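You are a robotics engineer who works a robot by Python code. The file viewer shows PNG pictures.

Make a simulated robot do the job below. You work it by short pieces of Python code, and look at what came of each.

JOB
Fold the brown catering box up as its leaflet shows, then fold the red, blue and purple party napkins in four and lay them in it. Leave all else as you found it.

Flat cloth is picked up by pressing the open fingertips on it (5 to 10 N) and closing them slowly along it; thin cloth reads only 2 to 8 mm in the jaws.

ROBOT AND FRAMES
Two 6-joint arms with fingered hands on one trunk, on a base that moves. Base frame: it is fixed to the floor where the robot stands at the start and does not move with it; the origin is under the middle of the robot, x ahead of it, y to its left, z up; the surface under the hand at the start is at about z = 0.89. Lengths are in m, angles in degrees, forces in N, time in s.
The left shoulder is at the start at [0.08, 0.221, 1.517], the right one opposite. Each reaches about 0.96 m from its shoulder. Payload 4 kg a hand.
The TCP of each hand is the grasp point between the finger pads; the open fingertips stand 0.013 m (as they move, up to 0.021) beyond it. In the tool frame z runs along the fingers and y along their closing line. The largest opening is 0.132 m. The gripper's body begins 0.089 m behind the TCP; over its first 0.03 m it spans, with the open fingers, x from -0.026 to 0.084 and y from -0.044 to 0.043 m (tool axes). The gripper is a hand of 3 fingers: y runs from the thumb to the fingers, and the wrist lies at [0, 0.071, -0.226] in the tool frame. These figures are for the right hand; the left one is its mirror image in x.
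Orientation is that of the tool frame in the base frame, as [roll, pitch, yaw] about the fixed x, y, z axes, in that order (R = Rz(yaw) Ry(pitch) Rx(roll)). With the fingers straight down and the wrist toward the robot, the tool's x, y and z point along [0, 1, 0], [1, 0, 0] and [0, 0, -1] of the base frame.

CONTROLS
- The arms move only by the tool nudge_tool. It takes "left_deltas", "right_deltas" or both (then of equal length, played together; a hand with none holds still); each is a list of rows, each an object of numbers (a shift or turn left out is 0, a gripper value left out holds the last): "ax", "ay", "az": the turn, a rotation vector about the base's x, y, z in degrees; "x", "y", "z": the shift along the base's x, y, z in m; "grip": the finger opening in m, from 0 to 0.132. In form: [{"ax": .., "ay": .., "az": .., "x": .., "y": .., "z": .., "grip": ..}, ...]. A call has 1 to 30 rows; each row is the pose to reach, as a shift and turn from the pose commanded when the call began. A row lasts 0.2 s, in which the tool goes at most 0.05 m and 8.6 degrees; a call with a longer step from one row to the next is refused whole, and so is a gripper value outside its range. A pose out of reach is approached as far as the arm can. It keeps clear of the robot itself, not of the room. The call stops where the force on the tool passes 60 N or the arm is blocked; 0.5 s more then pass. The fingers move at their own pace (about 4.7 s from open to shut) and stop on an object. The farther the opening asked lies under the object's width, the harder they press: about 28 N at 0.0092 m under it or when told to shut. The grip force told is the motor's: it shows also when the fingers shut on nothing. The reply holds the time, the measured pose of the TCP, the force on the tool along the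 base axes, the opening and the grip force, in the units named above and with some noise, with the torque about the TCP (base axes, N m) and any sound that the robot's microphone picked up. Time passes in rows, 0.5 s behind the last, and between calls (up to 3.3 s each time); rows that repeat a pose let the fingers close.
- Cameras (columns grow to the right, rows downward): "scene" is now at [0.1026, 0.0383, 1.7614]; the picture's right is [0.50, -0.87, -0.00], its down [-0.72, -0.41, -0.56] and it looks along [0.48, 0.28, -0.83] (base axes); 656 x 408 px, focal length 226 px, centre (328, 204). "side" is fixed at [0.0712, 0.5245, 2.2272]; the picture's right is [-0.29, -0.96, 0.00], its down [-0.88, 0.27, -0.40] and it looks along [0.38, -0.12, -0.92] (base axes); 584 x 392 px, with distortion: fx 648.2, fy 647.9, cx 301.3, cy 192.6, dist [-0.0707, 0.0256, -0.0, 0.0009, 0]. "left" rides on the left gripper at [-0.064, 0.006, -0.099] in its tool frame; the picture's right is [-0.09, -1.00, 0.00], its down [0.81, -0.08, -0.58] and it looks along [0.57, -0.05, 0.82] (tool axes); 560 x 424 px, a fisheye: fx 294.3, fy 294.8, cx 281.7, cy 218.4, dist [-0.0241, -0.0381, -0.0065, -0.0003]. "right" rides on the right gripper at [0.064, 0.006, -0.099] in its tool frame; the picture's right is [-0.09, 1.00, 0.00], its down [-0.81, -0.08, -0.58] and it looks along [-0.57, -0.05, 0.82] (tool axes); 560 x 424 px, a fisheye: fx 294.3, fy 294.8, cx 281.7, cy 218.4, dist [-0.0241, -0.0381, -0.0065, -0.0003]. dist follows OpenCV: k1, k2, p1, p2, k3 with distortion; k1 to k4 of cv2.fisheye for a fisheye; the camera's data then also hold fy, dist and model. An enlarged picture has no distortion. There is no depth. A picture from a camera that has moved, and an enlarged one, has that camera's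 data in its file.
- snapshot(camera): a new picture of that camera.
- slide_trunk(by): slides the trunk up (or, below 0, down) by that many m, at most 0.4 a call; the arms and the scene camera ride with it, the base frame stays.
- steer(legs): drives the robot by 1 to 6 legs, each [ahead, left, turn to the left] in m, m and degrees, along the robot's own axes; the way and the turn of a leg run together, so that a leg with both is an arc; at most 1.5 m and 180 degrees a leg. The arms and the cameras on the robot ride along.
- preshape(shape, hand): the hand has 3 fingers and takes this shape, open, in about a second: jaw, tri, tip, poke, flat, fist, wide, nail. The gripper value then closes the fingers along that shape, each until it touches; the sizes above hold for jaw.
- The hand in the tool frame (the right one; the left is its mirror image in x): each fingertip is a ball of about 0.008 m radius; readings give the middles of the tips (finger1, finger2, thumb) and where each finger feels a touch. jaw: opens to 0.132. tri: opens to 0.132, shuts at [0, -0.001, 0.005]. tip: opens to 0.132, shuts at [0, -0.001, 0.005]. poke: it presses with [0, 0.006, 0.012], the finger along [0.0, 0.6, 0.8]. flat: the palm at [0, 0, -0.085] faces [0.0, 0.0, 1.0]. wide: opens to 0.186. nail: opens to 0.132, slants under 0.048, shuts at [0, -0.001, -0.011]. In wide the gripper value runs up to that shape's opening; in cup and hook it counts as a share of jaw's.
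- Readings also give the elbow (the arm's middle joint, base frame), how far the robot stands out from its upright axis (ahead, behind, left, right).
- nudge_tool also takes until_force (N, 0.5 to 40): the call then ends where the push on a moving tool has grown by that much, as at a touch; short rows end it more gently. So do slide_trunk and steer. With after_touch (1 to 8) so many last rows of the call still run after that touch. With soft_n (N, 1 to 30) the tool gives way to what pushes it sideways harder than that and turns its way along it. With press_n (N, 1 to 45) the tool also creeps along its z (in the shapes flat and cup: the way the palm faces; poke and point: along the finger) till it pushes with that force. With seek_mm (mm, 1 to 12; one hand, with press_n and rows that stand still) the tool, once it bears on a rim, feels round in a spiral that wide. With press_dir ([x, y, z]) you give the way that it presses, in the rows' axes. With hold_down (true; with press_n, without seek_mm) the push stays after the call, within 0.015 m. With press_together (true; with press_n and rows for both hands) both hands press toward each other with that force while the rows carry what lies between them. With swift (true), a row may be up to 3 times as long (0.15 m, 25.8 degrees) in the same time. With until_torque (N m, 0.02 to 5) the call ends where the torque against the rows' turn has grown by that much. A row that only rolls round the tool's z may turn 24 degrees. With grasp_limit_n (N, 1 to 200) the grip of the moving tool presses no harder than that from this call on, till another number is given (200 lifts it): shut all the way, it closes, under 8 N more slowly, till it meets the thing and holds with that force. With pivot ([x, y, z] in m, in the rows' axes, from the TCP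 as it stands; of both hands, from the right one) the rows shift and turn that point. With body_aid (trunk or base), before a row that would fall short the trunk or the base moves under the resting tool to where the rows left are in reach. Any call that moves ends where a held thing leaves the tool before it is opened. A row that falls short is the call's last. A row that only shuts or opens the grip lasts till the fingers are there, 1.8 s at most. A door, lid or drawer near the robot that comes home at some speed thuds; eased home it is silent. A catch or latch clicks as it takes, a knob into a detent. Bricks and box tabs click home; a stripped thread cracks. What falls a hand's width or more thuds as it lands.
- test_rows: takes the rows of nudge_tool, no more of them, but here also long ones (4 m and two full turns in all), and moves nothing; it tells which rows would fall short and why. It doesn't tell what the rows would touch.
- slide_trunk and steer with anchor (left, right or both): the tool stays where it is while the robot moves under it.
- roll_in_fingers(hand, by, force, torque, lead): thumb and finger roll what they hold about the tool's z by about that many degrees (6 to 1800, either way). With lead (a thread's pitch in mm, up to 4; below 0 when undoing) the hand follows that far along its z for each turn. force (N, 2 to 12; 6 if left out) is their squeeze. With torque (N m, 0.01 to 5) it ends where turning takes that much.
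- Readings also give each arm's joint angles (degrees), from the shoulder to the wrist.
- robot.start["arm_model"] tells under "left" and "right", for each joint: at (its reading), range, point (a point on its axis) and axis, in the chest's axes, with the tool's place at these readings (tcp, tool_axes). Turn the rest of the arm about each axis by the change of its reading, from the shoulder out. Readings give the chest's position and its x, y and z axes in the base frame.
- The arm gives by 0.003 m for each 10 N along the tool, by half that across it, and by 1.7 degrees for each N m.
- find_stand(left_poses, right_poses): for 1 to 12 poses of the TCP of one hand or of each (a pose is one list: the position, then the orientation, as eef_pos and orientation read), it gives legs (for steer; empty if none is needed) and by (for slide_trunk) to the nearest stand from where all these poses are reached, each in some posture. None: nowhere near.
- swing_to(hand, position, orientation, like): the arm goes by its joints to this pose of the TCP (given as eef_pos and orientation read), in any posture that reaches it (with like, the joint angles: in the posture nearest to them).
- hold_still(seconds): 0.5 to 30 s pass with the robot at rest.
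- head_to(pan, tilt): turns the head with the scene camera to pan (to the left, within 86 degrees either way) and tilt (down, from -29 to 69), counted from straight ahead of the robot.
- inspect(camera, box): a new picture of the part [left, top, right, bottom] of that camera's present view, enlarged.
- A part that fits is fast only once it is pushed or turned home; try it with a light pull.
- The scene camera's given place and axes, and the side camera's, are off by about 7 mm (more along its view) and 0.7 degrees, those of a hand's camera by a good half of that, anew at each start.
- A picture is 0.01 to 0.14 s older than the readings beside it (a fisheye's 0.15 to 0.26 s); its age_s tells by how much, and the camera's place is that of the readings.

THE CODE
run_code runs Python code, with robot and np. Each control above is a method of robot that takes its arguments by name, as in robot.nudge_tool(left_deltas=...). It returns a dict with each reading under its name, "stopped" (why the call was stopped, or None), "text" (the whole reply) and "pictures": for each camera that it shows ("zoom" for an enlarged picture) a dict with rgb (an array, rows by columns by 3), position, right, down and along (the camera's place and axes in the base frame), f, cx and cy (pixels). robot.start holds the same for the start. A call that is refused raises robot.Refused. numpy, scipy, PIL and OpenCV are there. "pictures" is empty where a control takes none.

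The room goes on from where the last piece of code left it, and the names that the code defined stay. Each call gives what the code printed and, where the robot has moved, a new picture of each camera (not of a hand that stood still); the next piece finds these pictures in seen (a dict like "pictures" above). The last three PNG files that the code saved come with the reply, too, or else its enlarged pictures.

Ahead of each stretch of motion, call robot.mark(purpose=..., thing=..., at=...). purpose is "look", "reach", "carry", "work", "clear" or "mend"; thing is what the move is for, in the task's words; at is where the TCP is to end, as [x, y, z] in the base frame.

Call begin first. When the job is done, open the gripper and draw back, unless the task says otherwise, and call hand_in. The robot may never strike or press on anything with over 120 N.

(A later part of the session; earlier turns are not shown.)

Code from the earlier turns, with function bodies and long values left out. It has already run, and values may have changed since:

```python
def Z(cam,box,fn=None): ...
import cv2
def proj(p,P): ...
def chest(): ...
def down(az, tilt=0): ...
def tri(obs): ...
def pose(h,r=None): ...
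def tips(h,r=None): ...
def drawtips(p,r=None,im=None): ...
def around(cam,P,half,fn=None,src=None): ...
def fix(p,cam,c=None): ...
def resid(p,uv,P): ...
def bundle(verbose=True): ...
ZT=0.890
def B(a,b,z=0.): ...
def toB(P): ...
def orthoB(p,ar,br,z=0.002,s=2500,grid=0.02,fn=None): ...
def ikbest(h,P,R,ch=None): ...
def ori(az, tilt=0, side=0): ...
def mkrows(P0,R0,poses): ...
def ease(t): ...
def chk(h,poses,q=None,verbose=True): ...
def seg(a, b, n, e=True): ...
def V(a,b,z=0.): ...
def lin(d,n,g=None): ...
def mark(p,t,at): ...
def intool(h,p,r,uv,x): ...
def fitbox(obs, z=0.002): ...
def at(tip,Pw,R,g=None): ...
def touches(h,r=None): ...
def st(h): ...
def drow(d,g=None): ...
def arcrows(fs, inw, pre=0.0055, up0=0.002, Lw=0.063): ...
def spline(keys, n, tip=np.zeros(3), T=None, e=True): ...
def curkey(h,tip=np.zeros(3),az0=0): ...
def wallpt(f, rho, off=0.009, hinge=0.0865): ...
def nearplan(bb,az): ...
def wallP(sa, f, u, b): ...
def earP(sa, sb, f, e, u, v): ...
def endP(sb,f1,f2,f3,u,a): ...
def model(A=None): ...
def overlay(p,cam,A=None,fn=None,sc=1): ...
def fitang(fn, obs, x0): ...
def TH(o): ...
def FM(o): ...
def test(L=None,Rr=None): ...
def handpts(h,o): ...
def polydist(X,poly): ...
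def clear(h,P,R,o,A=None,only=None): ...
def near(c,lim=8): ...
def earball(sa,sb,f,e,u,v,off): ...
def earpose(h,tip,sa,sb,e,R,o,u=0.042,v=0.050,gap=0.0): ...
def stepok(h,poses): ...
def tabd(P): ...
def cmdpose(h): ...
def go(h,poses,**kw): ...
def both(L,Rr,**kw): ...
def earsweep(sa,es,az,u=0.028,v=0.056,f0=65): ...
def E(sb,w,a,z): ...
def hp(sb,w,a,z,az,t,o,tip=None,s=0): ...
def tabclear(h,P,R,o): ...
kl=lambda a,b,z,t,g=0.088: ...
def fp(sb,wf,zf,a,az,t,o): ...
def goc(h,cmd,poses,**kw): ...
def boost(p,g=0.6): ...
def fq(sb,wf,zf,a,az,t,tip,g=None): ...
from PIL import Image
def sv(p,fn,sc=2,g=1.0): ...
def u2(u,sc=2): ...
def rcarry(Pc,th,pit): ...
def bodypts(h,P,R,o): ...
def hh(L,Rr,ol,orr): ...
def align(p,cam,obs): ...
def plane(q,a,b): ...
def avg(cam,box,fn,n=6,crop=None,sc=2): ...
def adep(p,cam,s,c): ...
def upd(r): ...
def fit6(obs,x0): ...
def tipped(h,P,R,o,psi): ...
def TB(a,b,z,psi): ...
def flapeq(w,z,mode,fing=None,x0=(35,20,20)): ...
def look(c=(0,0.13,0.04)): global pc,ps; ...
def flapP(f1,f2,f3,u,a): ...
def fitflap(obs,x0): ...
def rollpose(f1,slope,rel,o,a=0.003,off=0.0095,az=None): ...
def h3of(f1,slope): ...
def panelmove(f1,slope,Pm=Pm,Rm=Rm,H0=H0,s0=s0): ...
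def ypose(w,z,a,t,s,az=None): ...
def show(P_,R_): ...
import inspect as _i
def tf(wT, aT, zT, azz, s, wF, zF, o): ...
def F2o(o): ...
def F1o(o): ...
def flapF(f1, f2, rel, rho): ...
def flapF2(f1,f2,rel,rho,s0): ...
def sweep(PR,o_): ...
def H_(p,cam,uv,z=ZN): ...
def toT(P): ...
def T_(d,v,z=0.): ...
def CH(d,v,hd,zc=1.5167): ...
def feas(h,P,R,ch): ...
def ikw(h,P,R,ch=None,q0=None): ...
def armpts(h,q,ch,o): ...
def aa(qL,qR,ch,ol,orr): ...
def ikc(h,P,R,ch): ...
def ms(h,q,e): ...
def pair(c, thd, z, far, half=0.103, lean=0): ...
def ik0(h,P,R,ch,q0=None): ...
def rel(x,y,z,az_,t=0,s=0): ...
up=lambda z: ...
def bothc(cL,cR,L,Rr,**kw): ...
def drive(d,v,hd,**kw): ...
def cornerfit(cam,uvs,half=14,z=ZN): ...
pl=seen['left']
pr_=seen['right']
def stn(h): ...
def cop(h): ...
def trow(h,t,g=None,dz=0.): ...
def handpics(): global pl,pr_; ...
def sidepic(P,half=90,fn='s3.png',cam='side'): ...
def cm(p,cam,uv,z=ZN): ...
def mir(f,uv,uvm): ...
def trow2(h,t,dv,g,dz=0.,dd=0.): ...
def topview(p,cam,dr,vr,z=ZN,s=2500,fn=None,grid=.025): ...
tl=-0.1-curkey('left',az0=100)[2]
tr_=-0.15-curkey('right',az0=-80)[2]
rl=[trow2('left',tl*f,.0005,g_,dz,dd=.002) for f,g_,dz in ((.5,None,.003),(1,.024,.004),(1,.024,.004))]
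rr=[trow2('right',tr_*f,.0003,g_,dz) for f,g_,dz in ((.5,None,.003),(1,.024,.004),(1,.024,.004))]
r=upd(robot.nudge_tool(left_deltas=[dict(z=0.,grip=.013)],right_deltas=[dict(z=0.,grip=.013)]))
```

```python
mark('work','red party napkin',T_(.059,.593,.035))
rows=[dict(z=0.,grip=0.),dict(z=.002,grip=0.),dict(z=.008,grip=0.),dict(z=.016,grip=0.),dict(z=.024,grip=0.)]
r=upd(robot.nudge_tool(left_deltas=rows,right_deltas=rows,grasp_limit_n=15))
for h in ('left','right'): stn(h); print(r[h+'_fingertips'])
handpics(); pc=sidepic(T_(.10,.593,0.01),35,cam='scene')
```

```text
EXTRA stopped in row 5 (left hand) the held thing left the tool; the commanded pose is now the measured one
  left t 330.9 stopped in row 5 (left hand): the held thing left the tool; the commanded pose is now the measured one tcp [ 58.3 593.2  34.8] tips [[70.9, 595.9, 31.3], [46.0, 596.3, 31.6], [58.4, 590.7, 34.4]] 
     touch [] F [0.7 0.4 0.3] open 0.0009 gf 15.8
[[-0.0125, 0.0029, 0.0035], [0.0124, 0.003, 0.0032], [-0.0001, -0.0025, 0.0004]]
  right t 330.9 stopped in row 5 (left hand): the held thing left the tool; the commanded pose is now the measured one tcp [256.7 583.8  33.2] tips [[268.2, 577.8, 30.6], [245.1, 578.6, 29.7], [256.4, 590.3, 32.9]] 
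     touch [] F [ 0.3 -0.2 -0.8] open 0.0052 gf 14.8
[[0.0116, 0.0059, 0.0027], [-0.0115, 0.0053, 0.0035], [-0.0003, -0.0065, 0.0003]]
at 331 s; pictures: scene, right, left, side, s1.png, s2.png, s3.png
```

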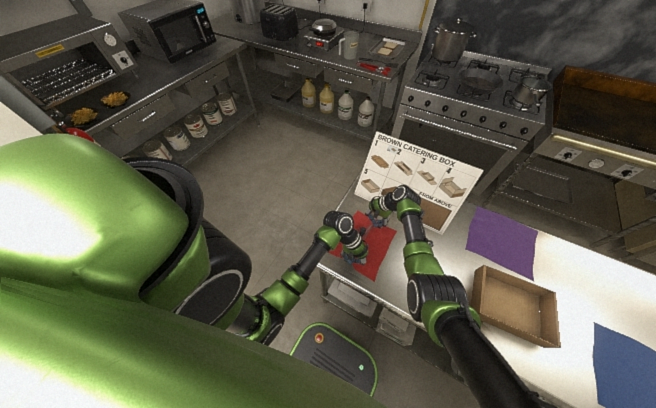

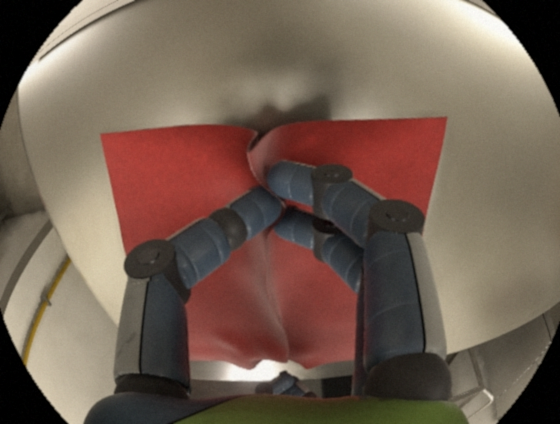

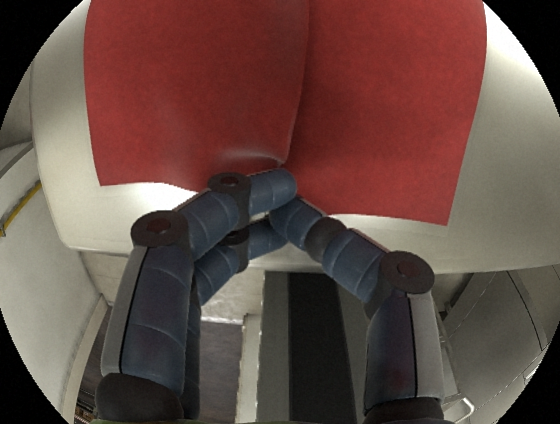

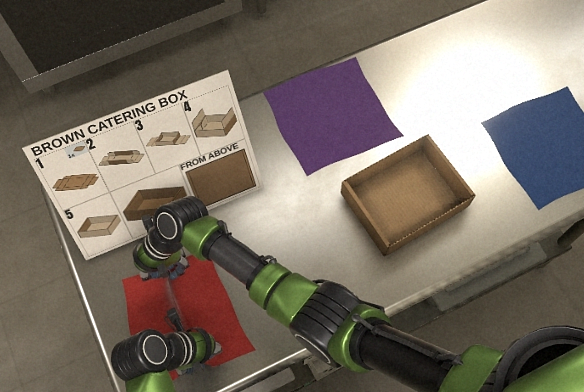

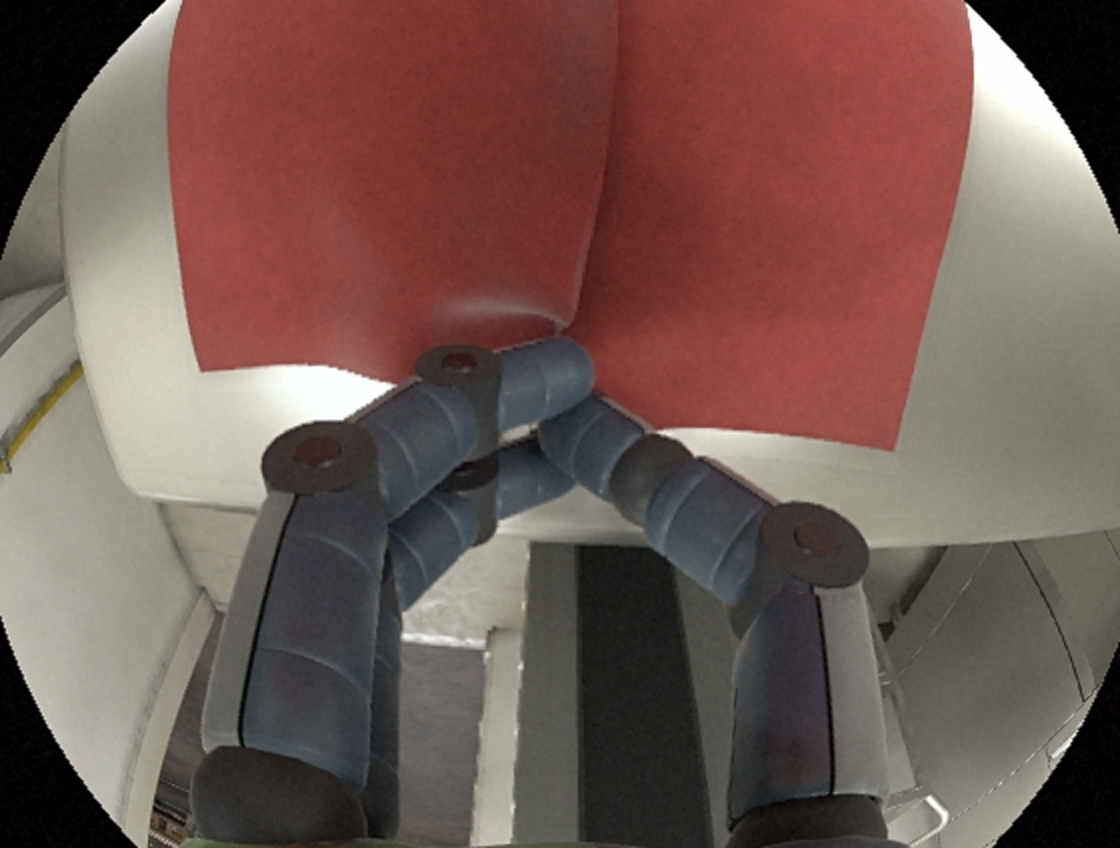

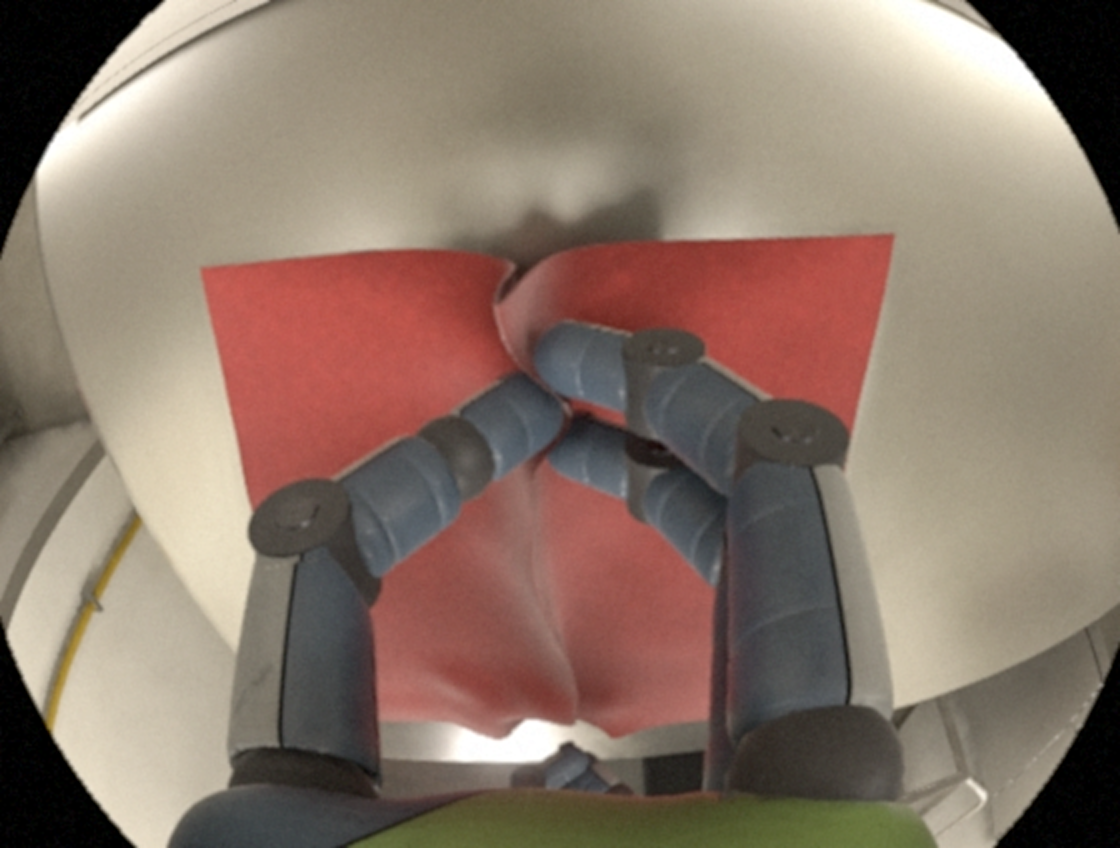

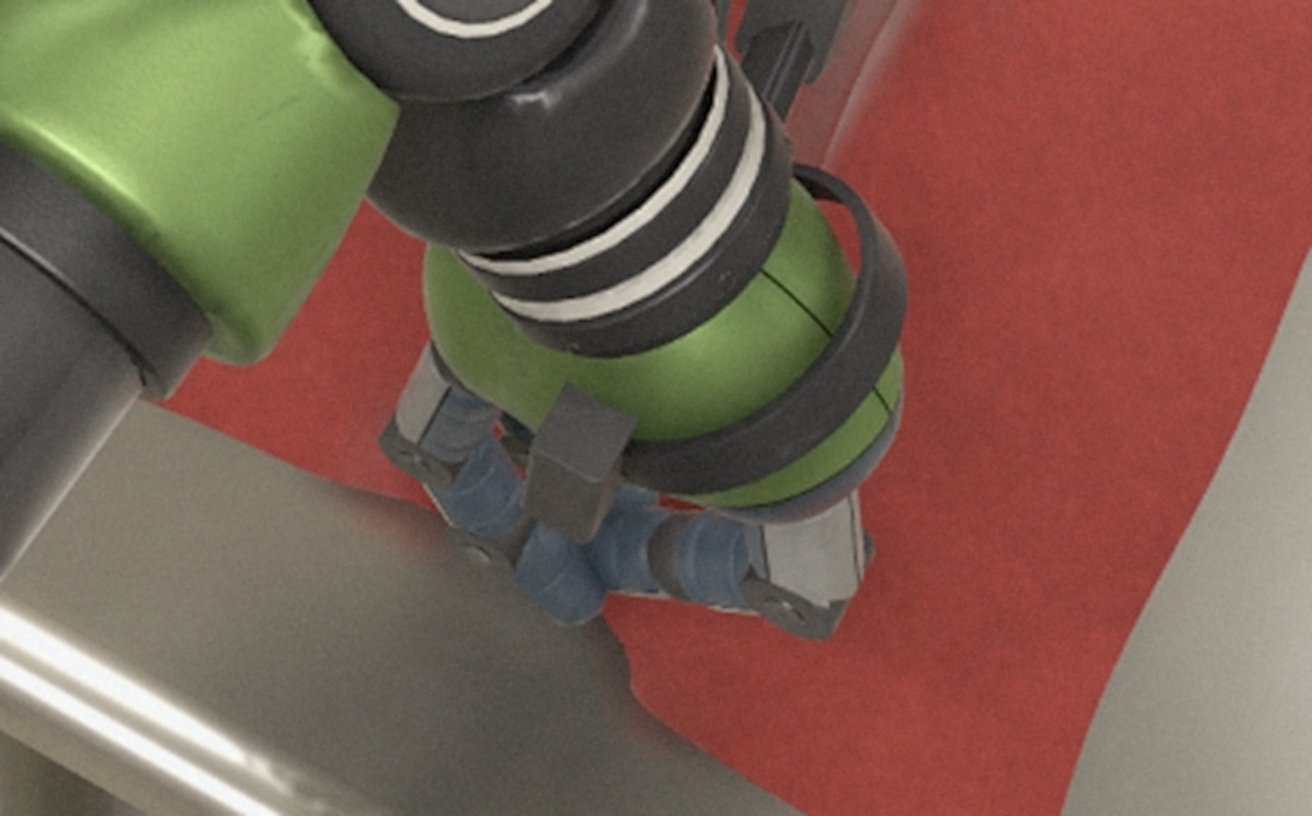

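```python
mark('mend','red party napkin',T_(.075,.59,.04))
r=upd(robot.nudge_tool(left_deltas=[trow2('left',0,-.001*i,.04,.0015*i,dd=.004*i) for i in (1,2,3,4)]+[trow2('left',0,-.004,.04,.006,dd=.016)]*2))
for h in ('left','right'): stn(h)
handpics(); p4=avg('left',[190,60,390,260],'s3.png',3)
```

```text
left t 332.5 None tcp [ 74.6 589.2  41. ] tips [[86.7, 617.7, 35.0], [62.2, 617.3, 36.3], [74.4, 560.9, 36.0]] 
     touch [] F [1.1 0.2 1. ] open 0.04 gf 0.1
  right t 332.5 None tcp [257.  583.9  33.4] tips [[268.5, 577.9, 30.8], [245.4, 578.8, 29.9], [256.8, 590.4, 33.1]] 
     touch [] F [ 0.   0.  -0.8] open 0.0052 gf 14.9
at 332 s; pictures: scene, left, side, s1.png, s2.png, s3.png
```

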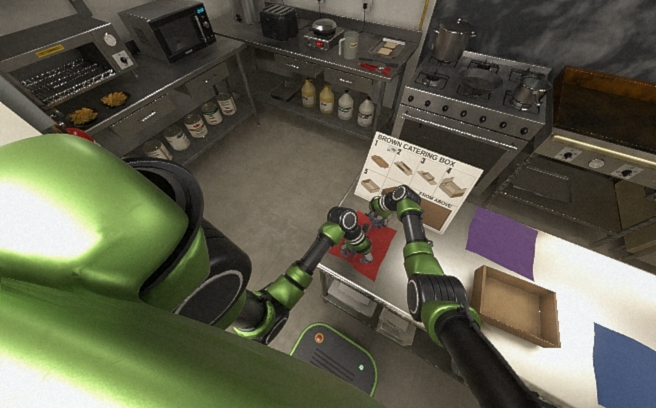

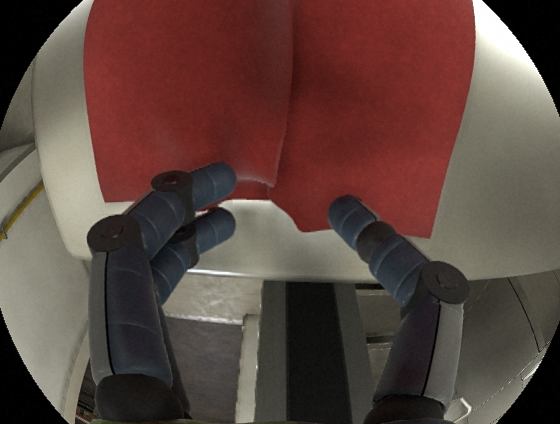

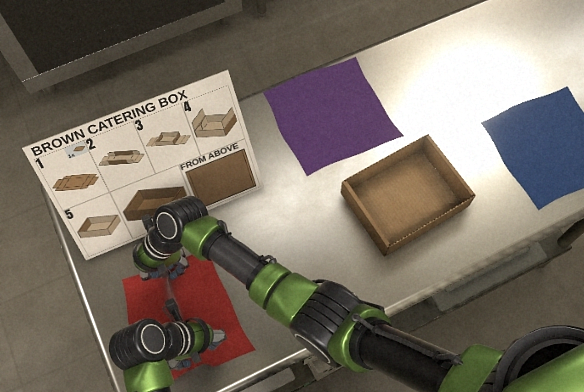

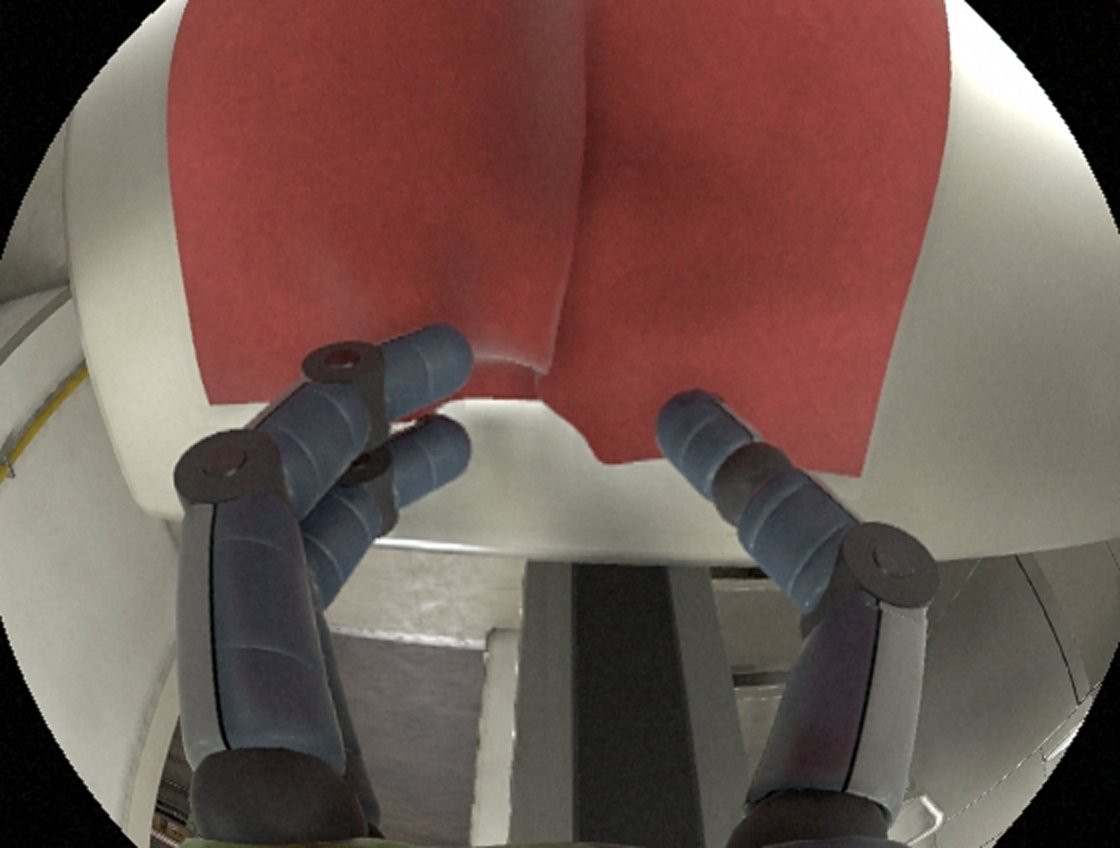

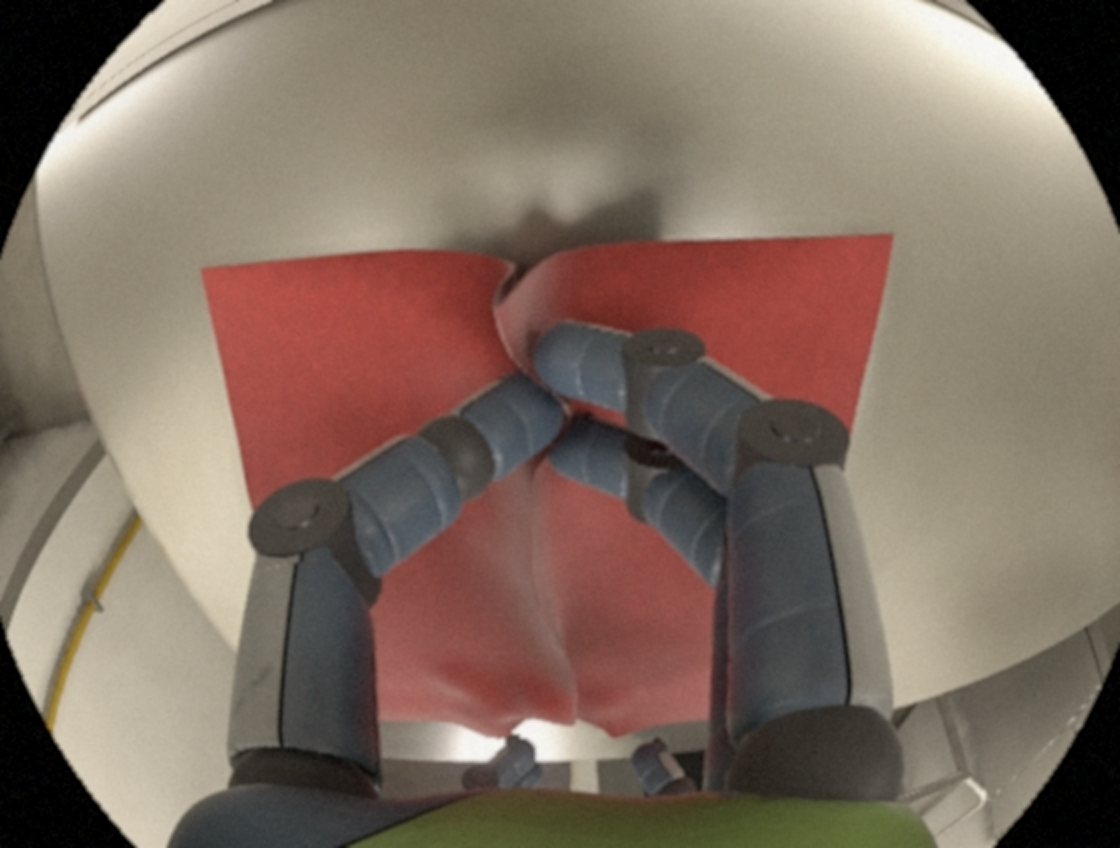

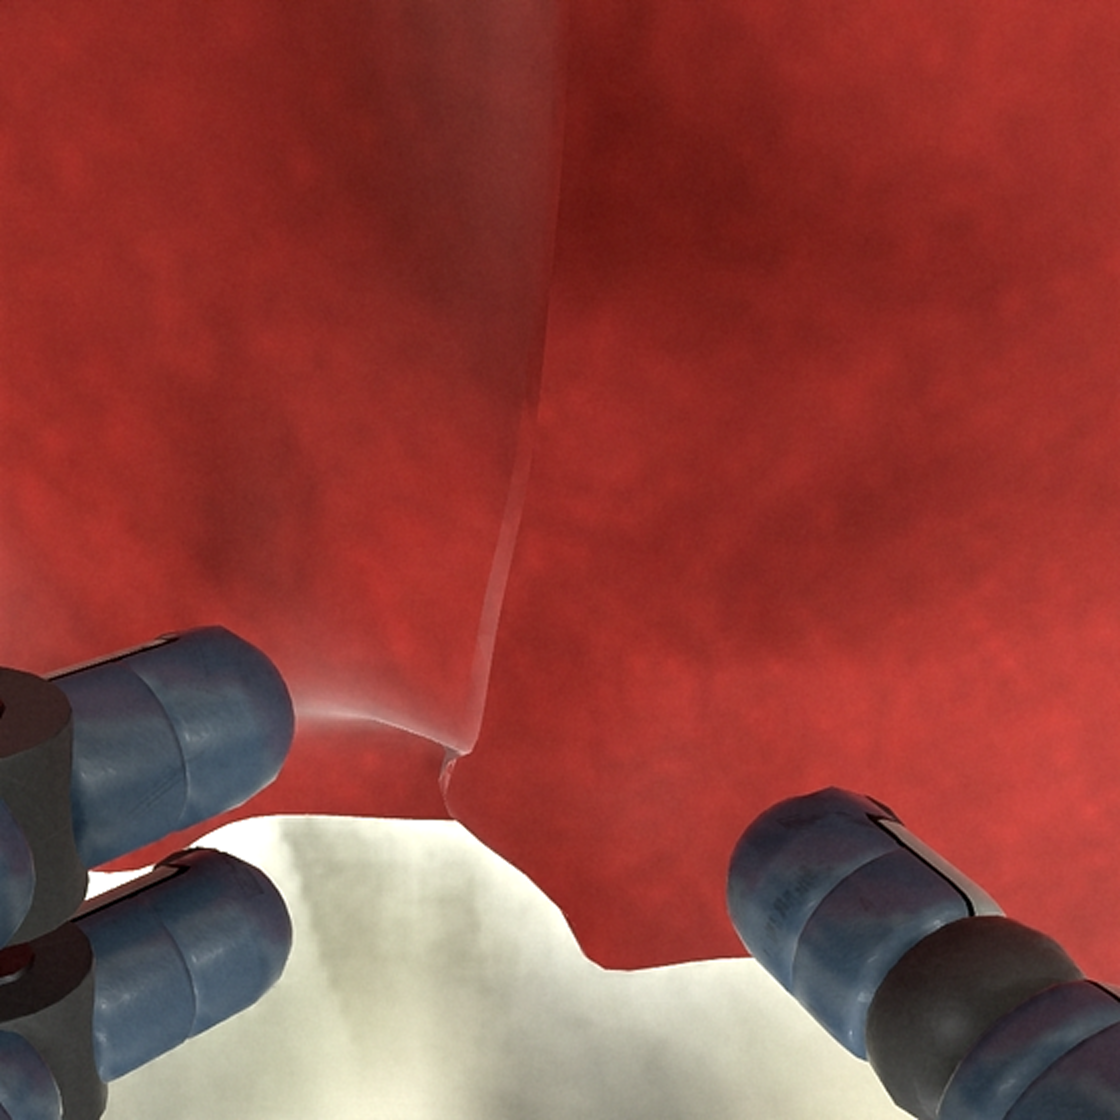

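```python
handpics()
ps=sidepic(T_(0.16,0.58,0.01),half=80,fn='s3.png',cam='scene')
stn('left');stn('right')
```

```text
left t 332.5 None tcp [ 74.6 589.2  41. ] tips [[86.7, 617.7, 35.0], [62.2, 617.3, 36.3], [74.4, 560.9, 36.0]] 
     touch [] F [1.1 0.2 1. ] open 0.04 gf 0.1
  right t 332.5 None tcp [257.  583.9  33.4] tips [[268.5, 577.9, 30.8], [245.4, 578.8, 29.9], [256.8, 590.4, 33.1]] 
     touch [] F [ 0.   0.  -0.8] open 0.0052 gf 14.9
at 332 s; pictures: s1.png, s2.png, s3.png
```

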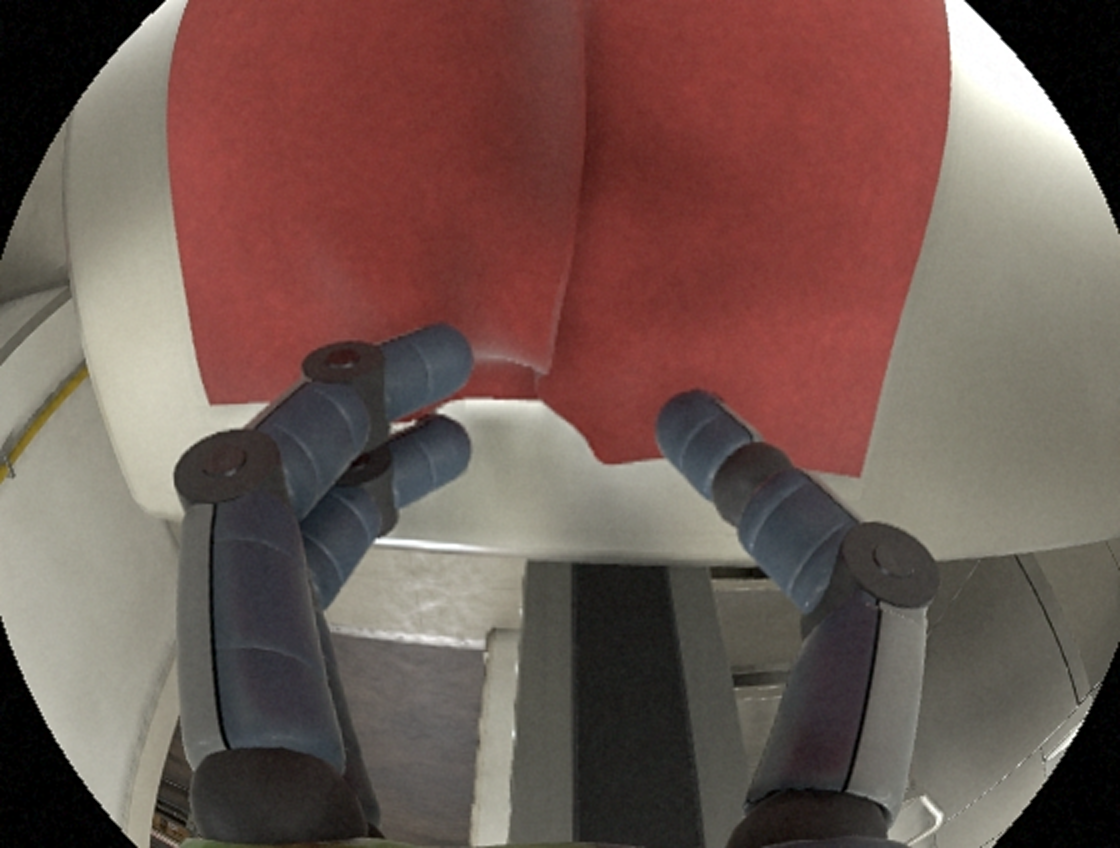

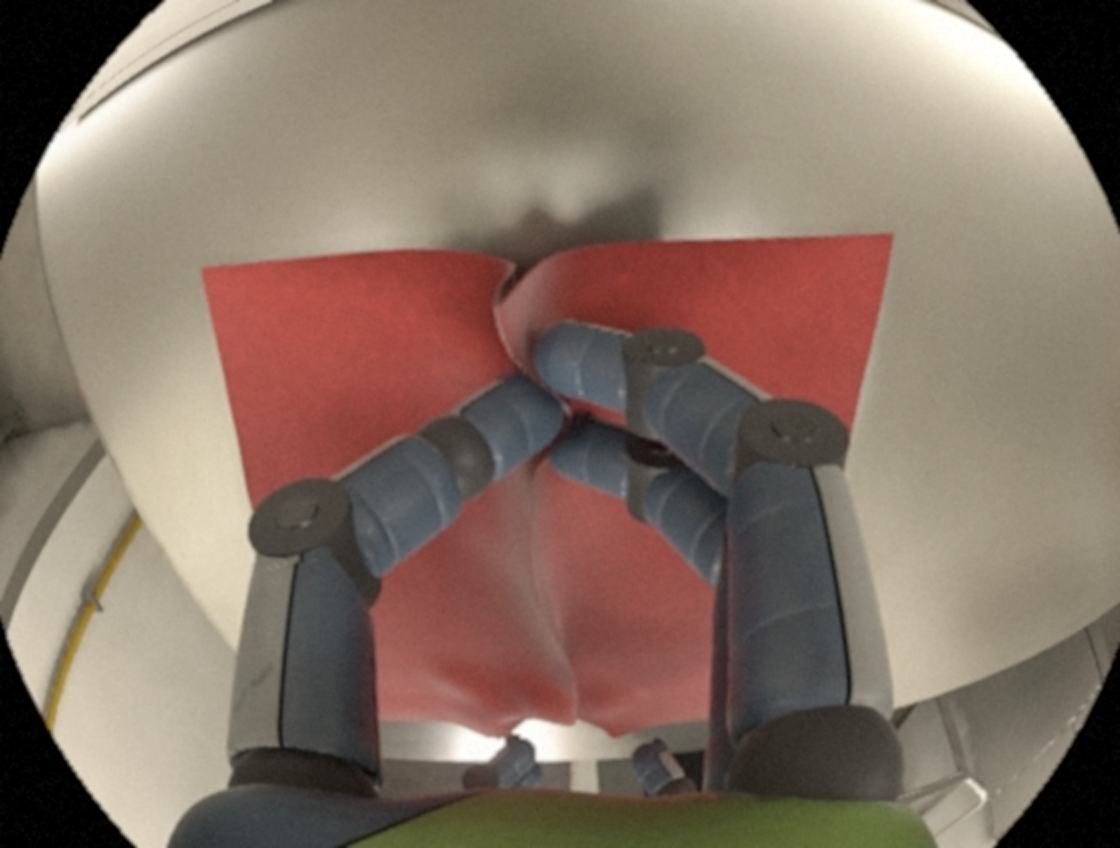

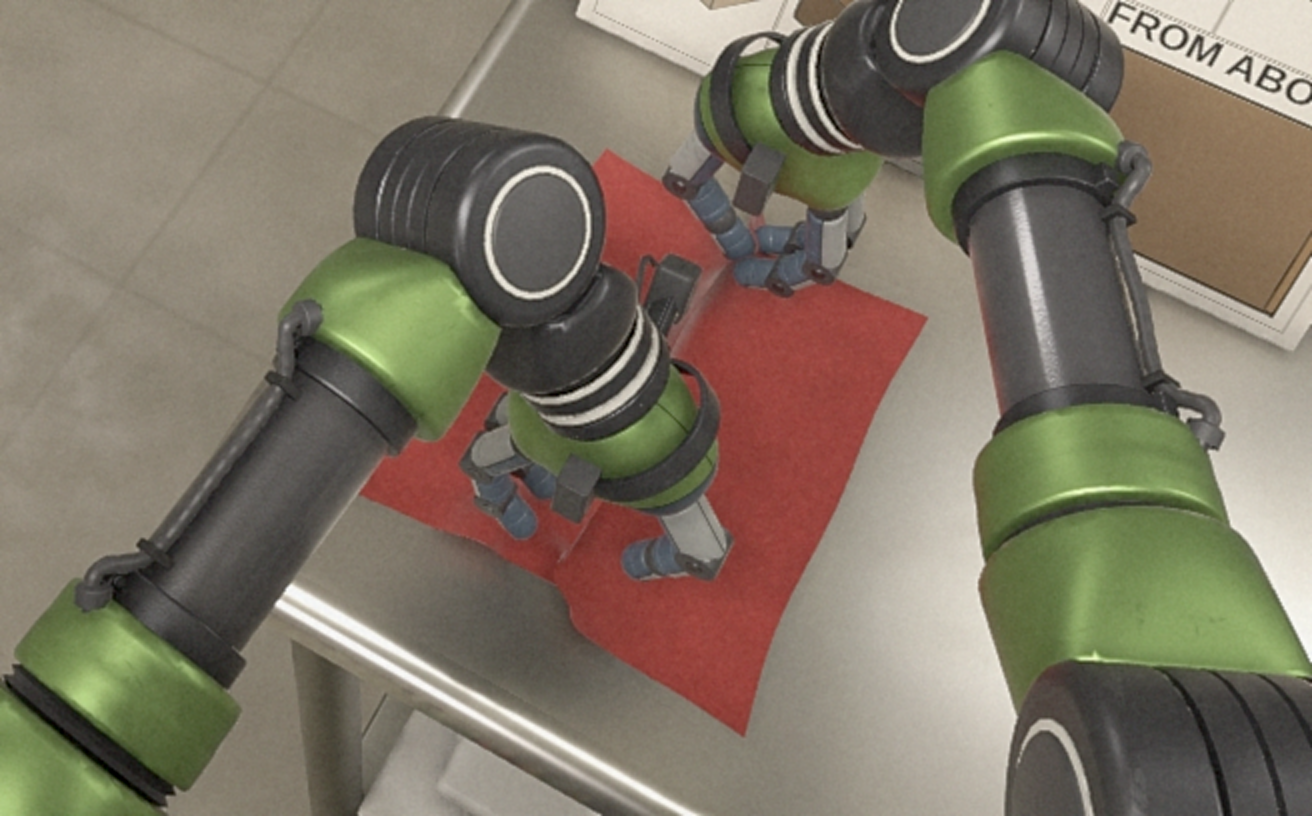

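```python
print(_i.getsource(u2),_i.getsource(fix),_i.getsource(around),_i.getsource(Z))
def t3(obs): 
    P=tri([(fix(p,c),u2(uv)) for p,c,uv in obs]); return (1000*toT(P)).round(1),[(2*np.array(proj(fix(p,c),P))+.5-np.array(uv)).round(1).tolist() for p,c,uv in obs]
print(t3([(pl,'left',(551,373)),(ps,'scene',(561,560))]))
print(t3([(pl,'left',(540,400)),(ps,'scene',(555,583))]))
print(t3([(pl,'left',(605,463)),(ps,'scene',(578,632))]))
print(t3([(pl,'left',(861,476)),(ps,'scene',(744,736))]))
for z in (0.003,0.01,0.02,0.03):
    print(z,[cm(pl,'left',uv,ZT+z).tolist() for uv in [(551,373),(565,300),(578,200),(585,100),(587,0)]])
pz=robot.inspect(camera='left',box=[190,120,370,260])['pictures']['zoom']
Image.fromarray(cv2.resize(boost(pz,0.8),None,fx=2,fy=2,interpolation=cv2.INTER_CUBIC)).save('s1.png')
pz2=robot.inspect(camera='right',box=[200,260,360,400])['pictures']['zoom']
Image.fromarray(cv2.resize(boost(pz2,0.8),None,fx=2,fy=2,interpolation=cv2.INTER_CUBIC)).save('s2.png')
pz3=sidepic(T_(0.08,0.59,0.01),half=25,fn='s3.png',cam='scene')
```

```text
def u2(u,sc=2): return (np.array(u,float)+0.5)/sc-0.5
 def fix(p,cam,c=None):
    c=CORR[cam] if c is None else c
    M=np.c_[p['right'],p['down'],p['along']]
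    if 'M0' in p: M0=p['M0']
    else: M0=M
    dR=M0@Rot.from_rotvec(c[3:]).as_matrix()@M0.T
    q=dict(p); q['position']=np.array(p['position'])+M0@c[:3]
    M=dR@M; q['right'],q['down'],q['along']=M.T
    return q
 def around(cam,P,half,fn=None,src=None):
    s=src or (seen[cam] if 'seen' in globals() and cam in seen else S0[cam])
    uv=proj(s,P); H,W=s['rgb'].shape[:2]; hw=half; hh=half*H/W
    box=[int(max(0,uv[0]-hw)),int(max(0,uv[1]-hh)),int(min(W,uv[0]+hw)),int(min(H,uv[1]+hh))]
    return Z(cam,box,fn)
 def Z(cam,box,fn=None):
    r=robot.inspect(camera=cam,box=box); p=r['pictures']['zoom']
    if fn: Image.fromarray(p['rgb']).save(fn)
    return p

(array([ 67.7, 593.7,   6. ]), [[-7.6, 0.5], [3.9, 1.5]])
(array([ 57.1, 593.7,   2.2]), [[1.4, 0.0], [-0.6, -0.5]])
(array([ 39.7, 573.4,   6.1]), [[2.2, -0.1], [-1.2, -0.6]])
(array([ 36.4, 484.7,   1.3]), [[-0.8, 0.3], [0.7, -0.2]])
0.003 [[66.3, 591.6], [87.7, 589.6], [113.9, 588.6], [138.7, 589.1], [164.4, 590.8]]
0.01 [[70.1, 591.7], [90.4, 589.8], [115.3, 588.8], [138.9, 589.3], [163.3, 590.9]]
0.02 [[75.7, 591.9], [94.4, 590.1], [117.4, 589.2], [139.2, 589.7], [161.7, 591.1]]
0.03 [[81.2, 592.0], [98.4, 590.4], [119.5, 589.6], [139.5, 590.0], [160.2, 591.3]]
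at 332 s; pictures: s1.png, s2.png, s3.png
```

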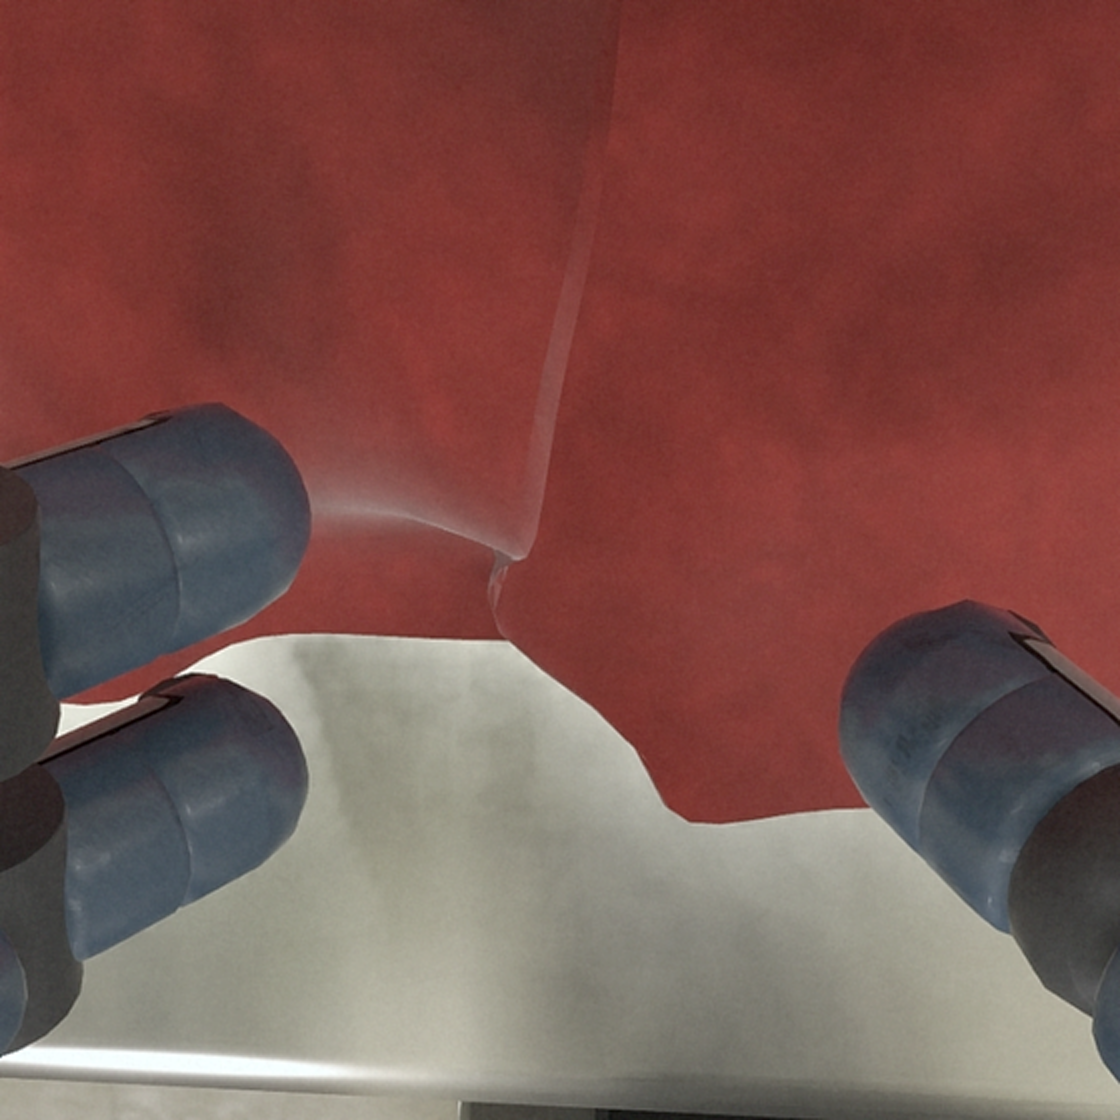

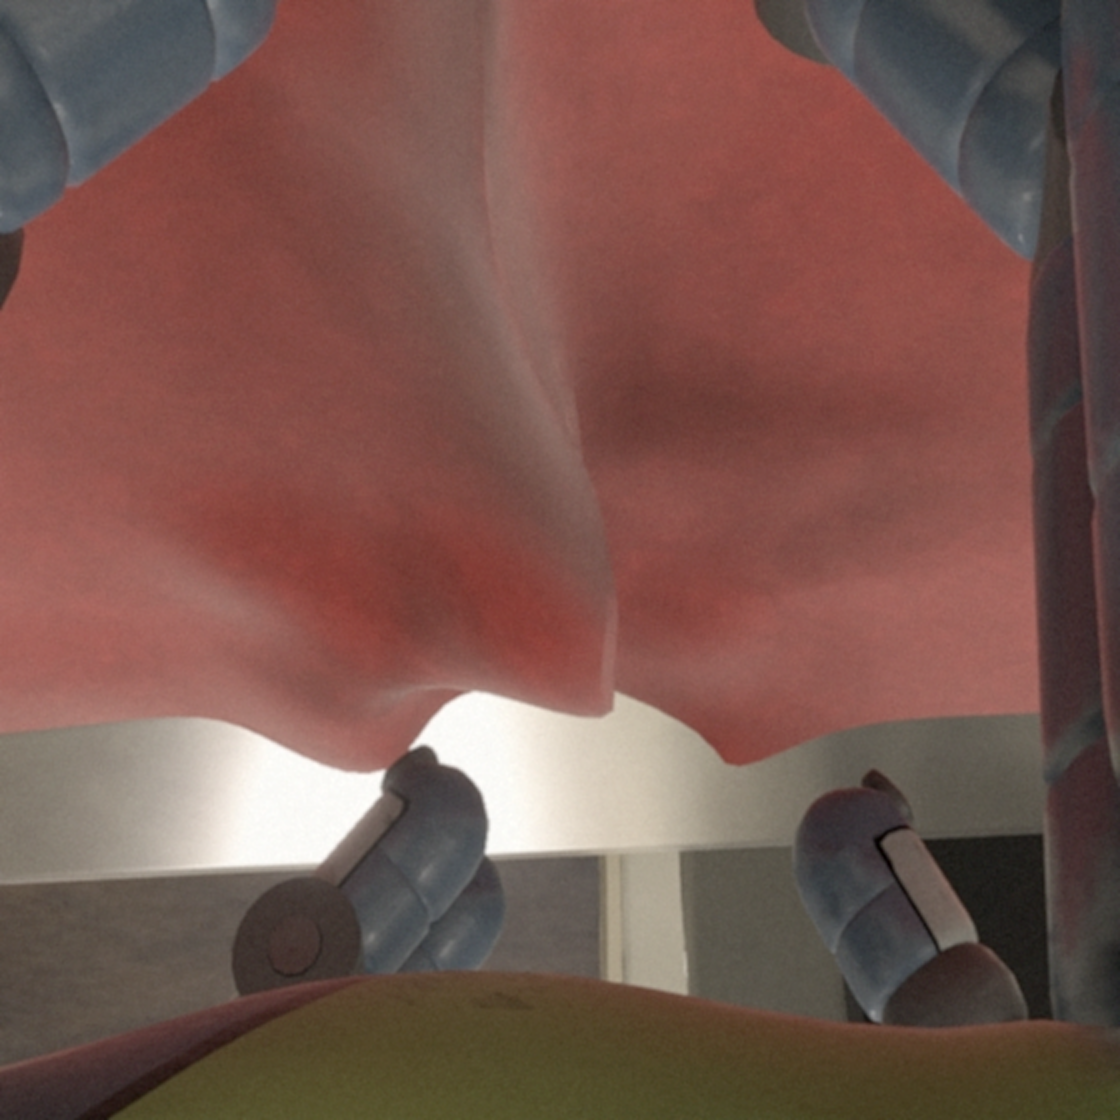

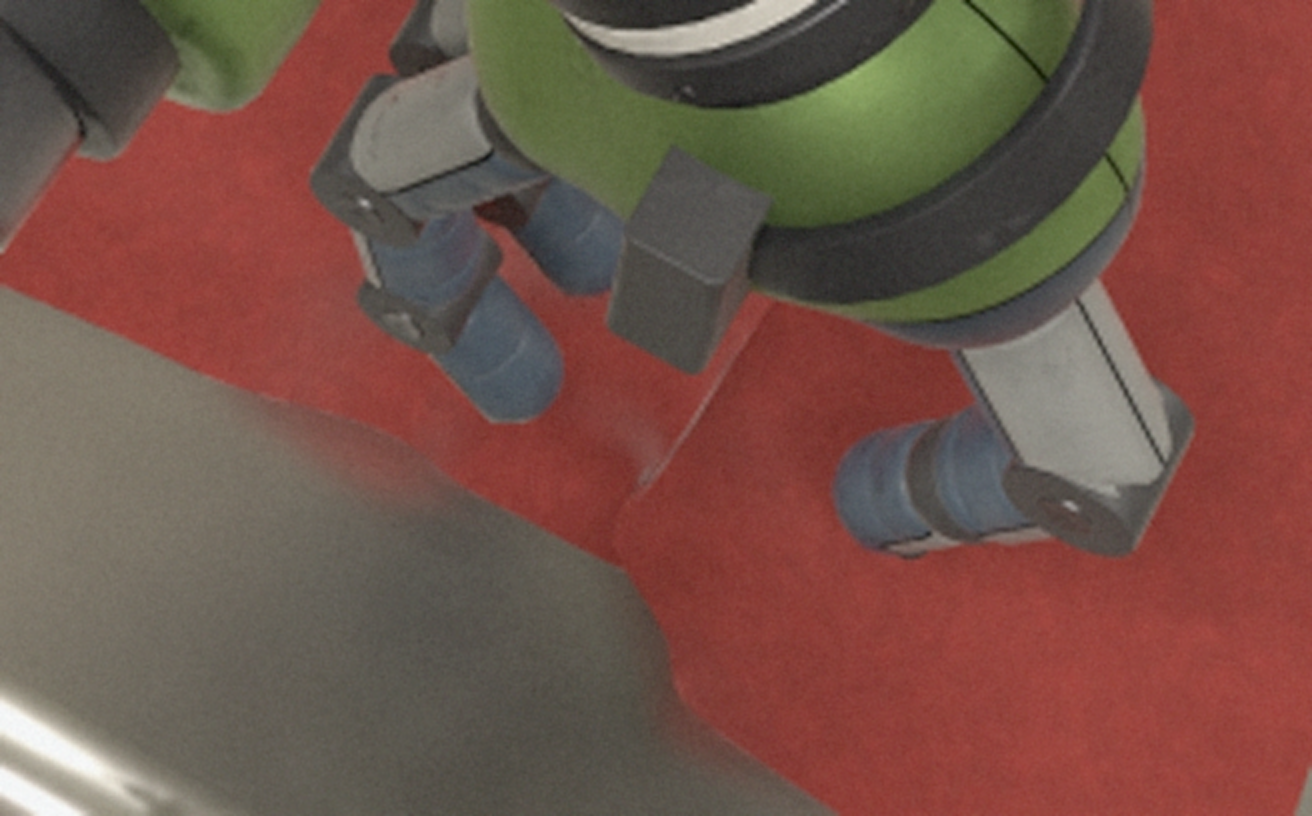

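```python
print(t3([(pz,'left',(522,558)),(pz2,'right',(608,714))]))
print(t3([(pz,'left',(522,558)),(pz3,'scene',(640,487))]))
print(t3([(pz,'left',(690,821)),(pz2,'right',(735,764)),(pz3,'scene',(683,695))]))
# ridge line: planes from the left and scene cameras
for uv in [(660,465),(700,410),(760,320)]:
    print([cm(pz3,'scene',uv,ZT+z).tolist() for z in (0.005,0.015,0.025)])
for uv in [(612,600),(580,450),(530,370),(490,240),(490,50)]:
    print([cm(pz2,'right',uv,ZT+z).tolist() for z in (0.005,0.015,0.025)])
print(toT(np.array(fix(pl,'left')['position'])),toT(np.array(fix(pr_,'right')['position'])),toT(np.array(fix(ps,'scene')['position'])))
```

```text
(array([ 72.2, 592.6,  14.2]), [[3.1, 1.0], [-1.8, 0.3]])
(array([ 67.8, 594.1,   6.6]), [[-15.0, 1.0], [8.6, 3.3]])
(array([ 41.4, 574.7,   8.4]), [[-3.9, -6.5], [-1.9, 4.9], [4.4, 3.8]])
[[72.9, 594.5], [69.1, 593.6], [65.3, 592.7]]
[[83.7, 593.2], [79.8, 592.3], [75.9, 591.4]]
[[101.3, 591.6], [97.2, 590.7], [93.1, 589.9]]
[[86.5, 590.3], [103.9, 589.0], [121.4, 587.7]]
[[123.6, 591.4], [138.4, 590.1], [153.1, 588.7]]
[[141.4, 596.2], [154.8, 594.5], [168.3, 592.8]]
[[166.7, 598.2], [178.3, 596.4], [189.8, 594.5]]
[[197.5, 594.3], [206.8, 592.7], [216.2, 591.2]]
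[0.1429 0.5937 0.142 ] [0.3245 0.5731 0.1413] [-0.2564  0.516   0.8741]
at 332 s; pictures: none, as the robot has not moved
```

```python
print('L',[cm(pl,'left',uv).tolist() for uv in [(210,404),(192,300),(176,200),(168,100),(182,10)]])
print('R',[cm(pl,'left',uv).tolist() for uv in [(861,476),(897,330),(934,200),(949,100),(945,10)]])
print('L',[cm(pr_,'right',uv).tolist() for uv in [(203,269),(230,400),(251,505)]])
print('R',[cm(pr_,'right',uv).tolist() for uv in [(892,234),(873,340),(856,420)]])
print('scene',[cm(ps,'scene',uv).tolist() for uv in [(744,736),(927,317),(608,151),(362,497),(850,470),(790,590)]])
topview(pl,'left',(0.02,0.2),(0.45,0.72),fn='s1.png',s=4000);
topview(ps,'scene',(0.0,0.32),(0.43,0.74),fn='s2.png',s=3000);
```

```text
L [[48.6, 701.9], [85.3, 700.2], [117.1, 701.7], [149.2, 704.4], [180.6, 703.7]]
R [[37.1, 485.0], [90.9, 492.4], [132.4, 491.4], [164.5, 491.3], [196.8, 493.0]]
L [[295.3, 678.3], [251.9, 685.2], [209.0, 696.5]]
R [[285.1, 487.6], [252.6, 489.8], [224.8, 490.9]]
scene [[36.0, 484.9], [284.7, 488.4], [294.4, 679.8], [48.4, 696.4], [183.5, 491.4], [111.0, 493.5]]
at 332 s; pictures: s1.png, s2.png
```

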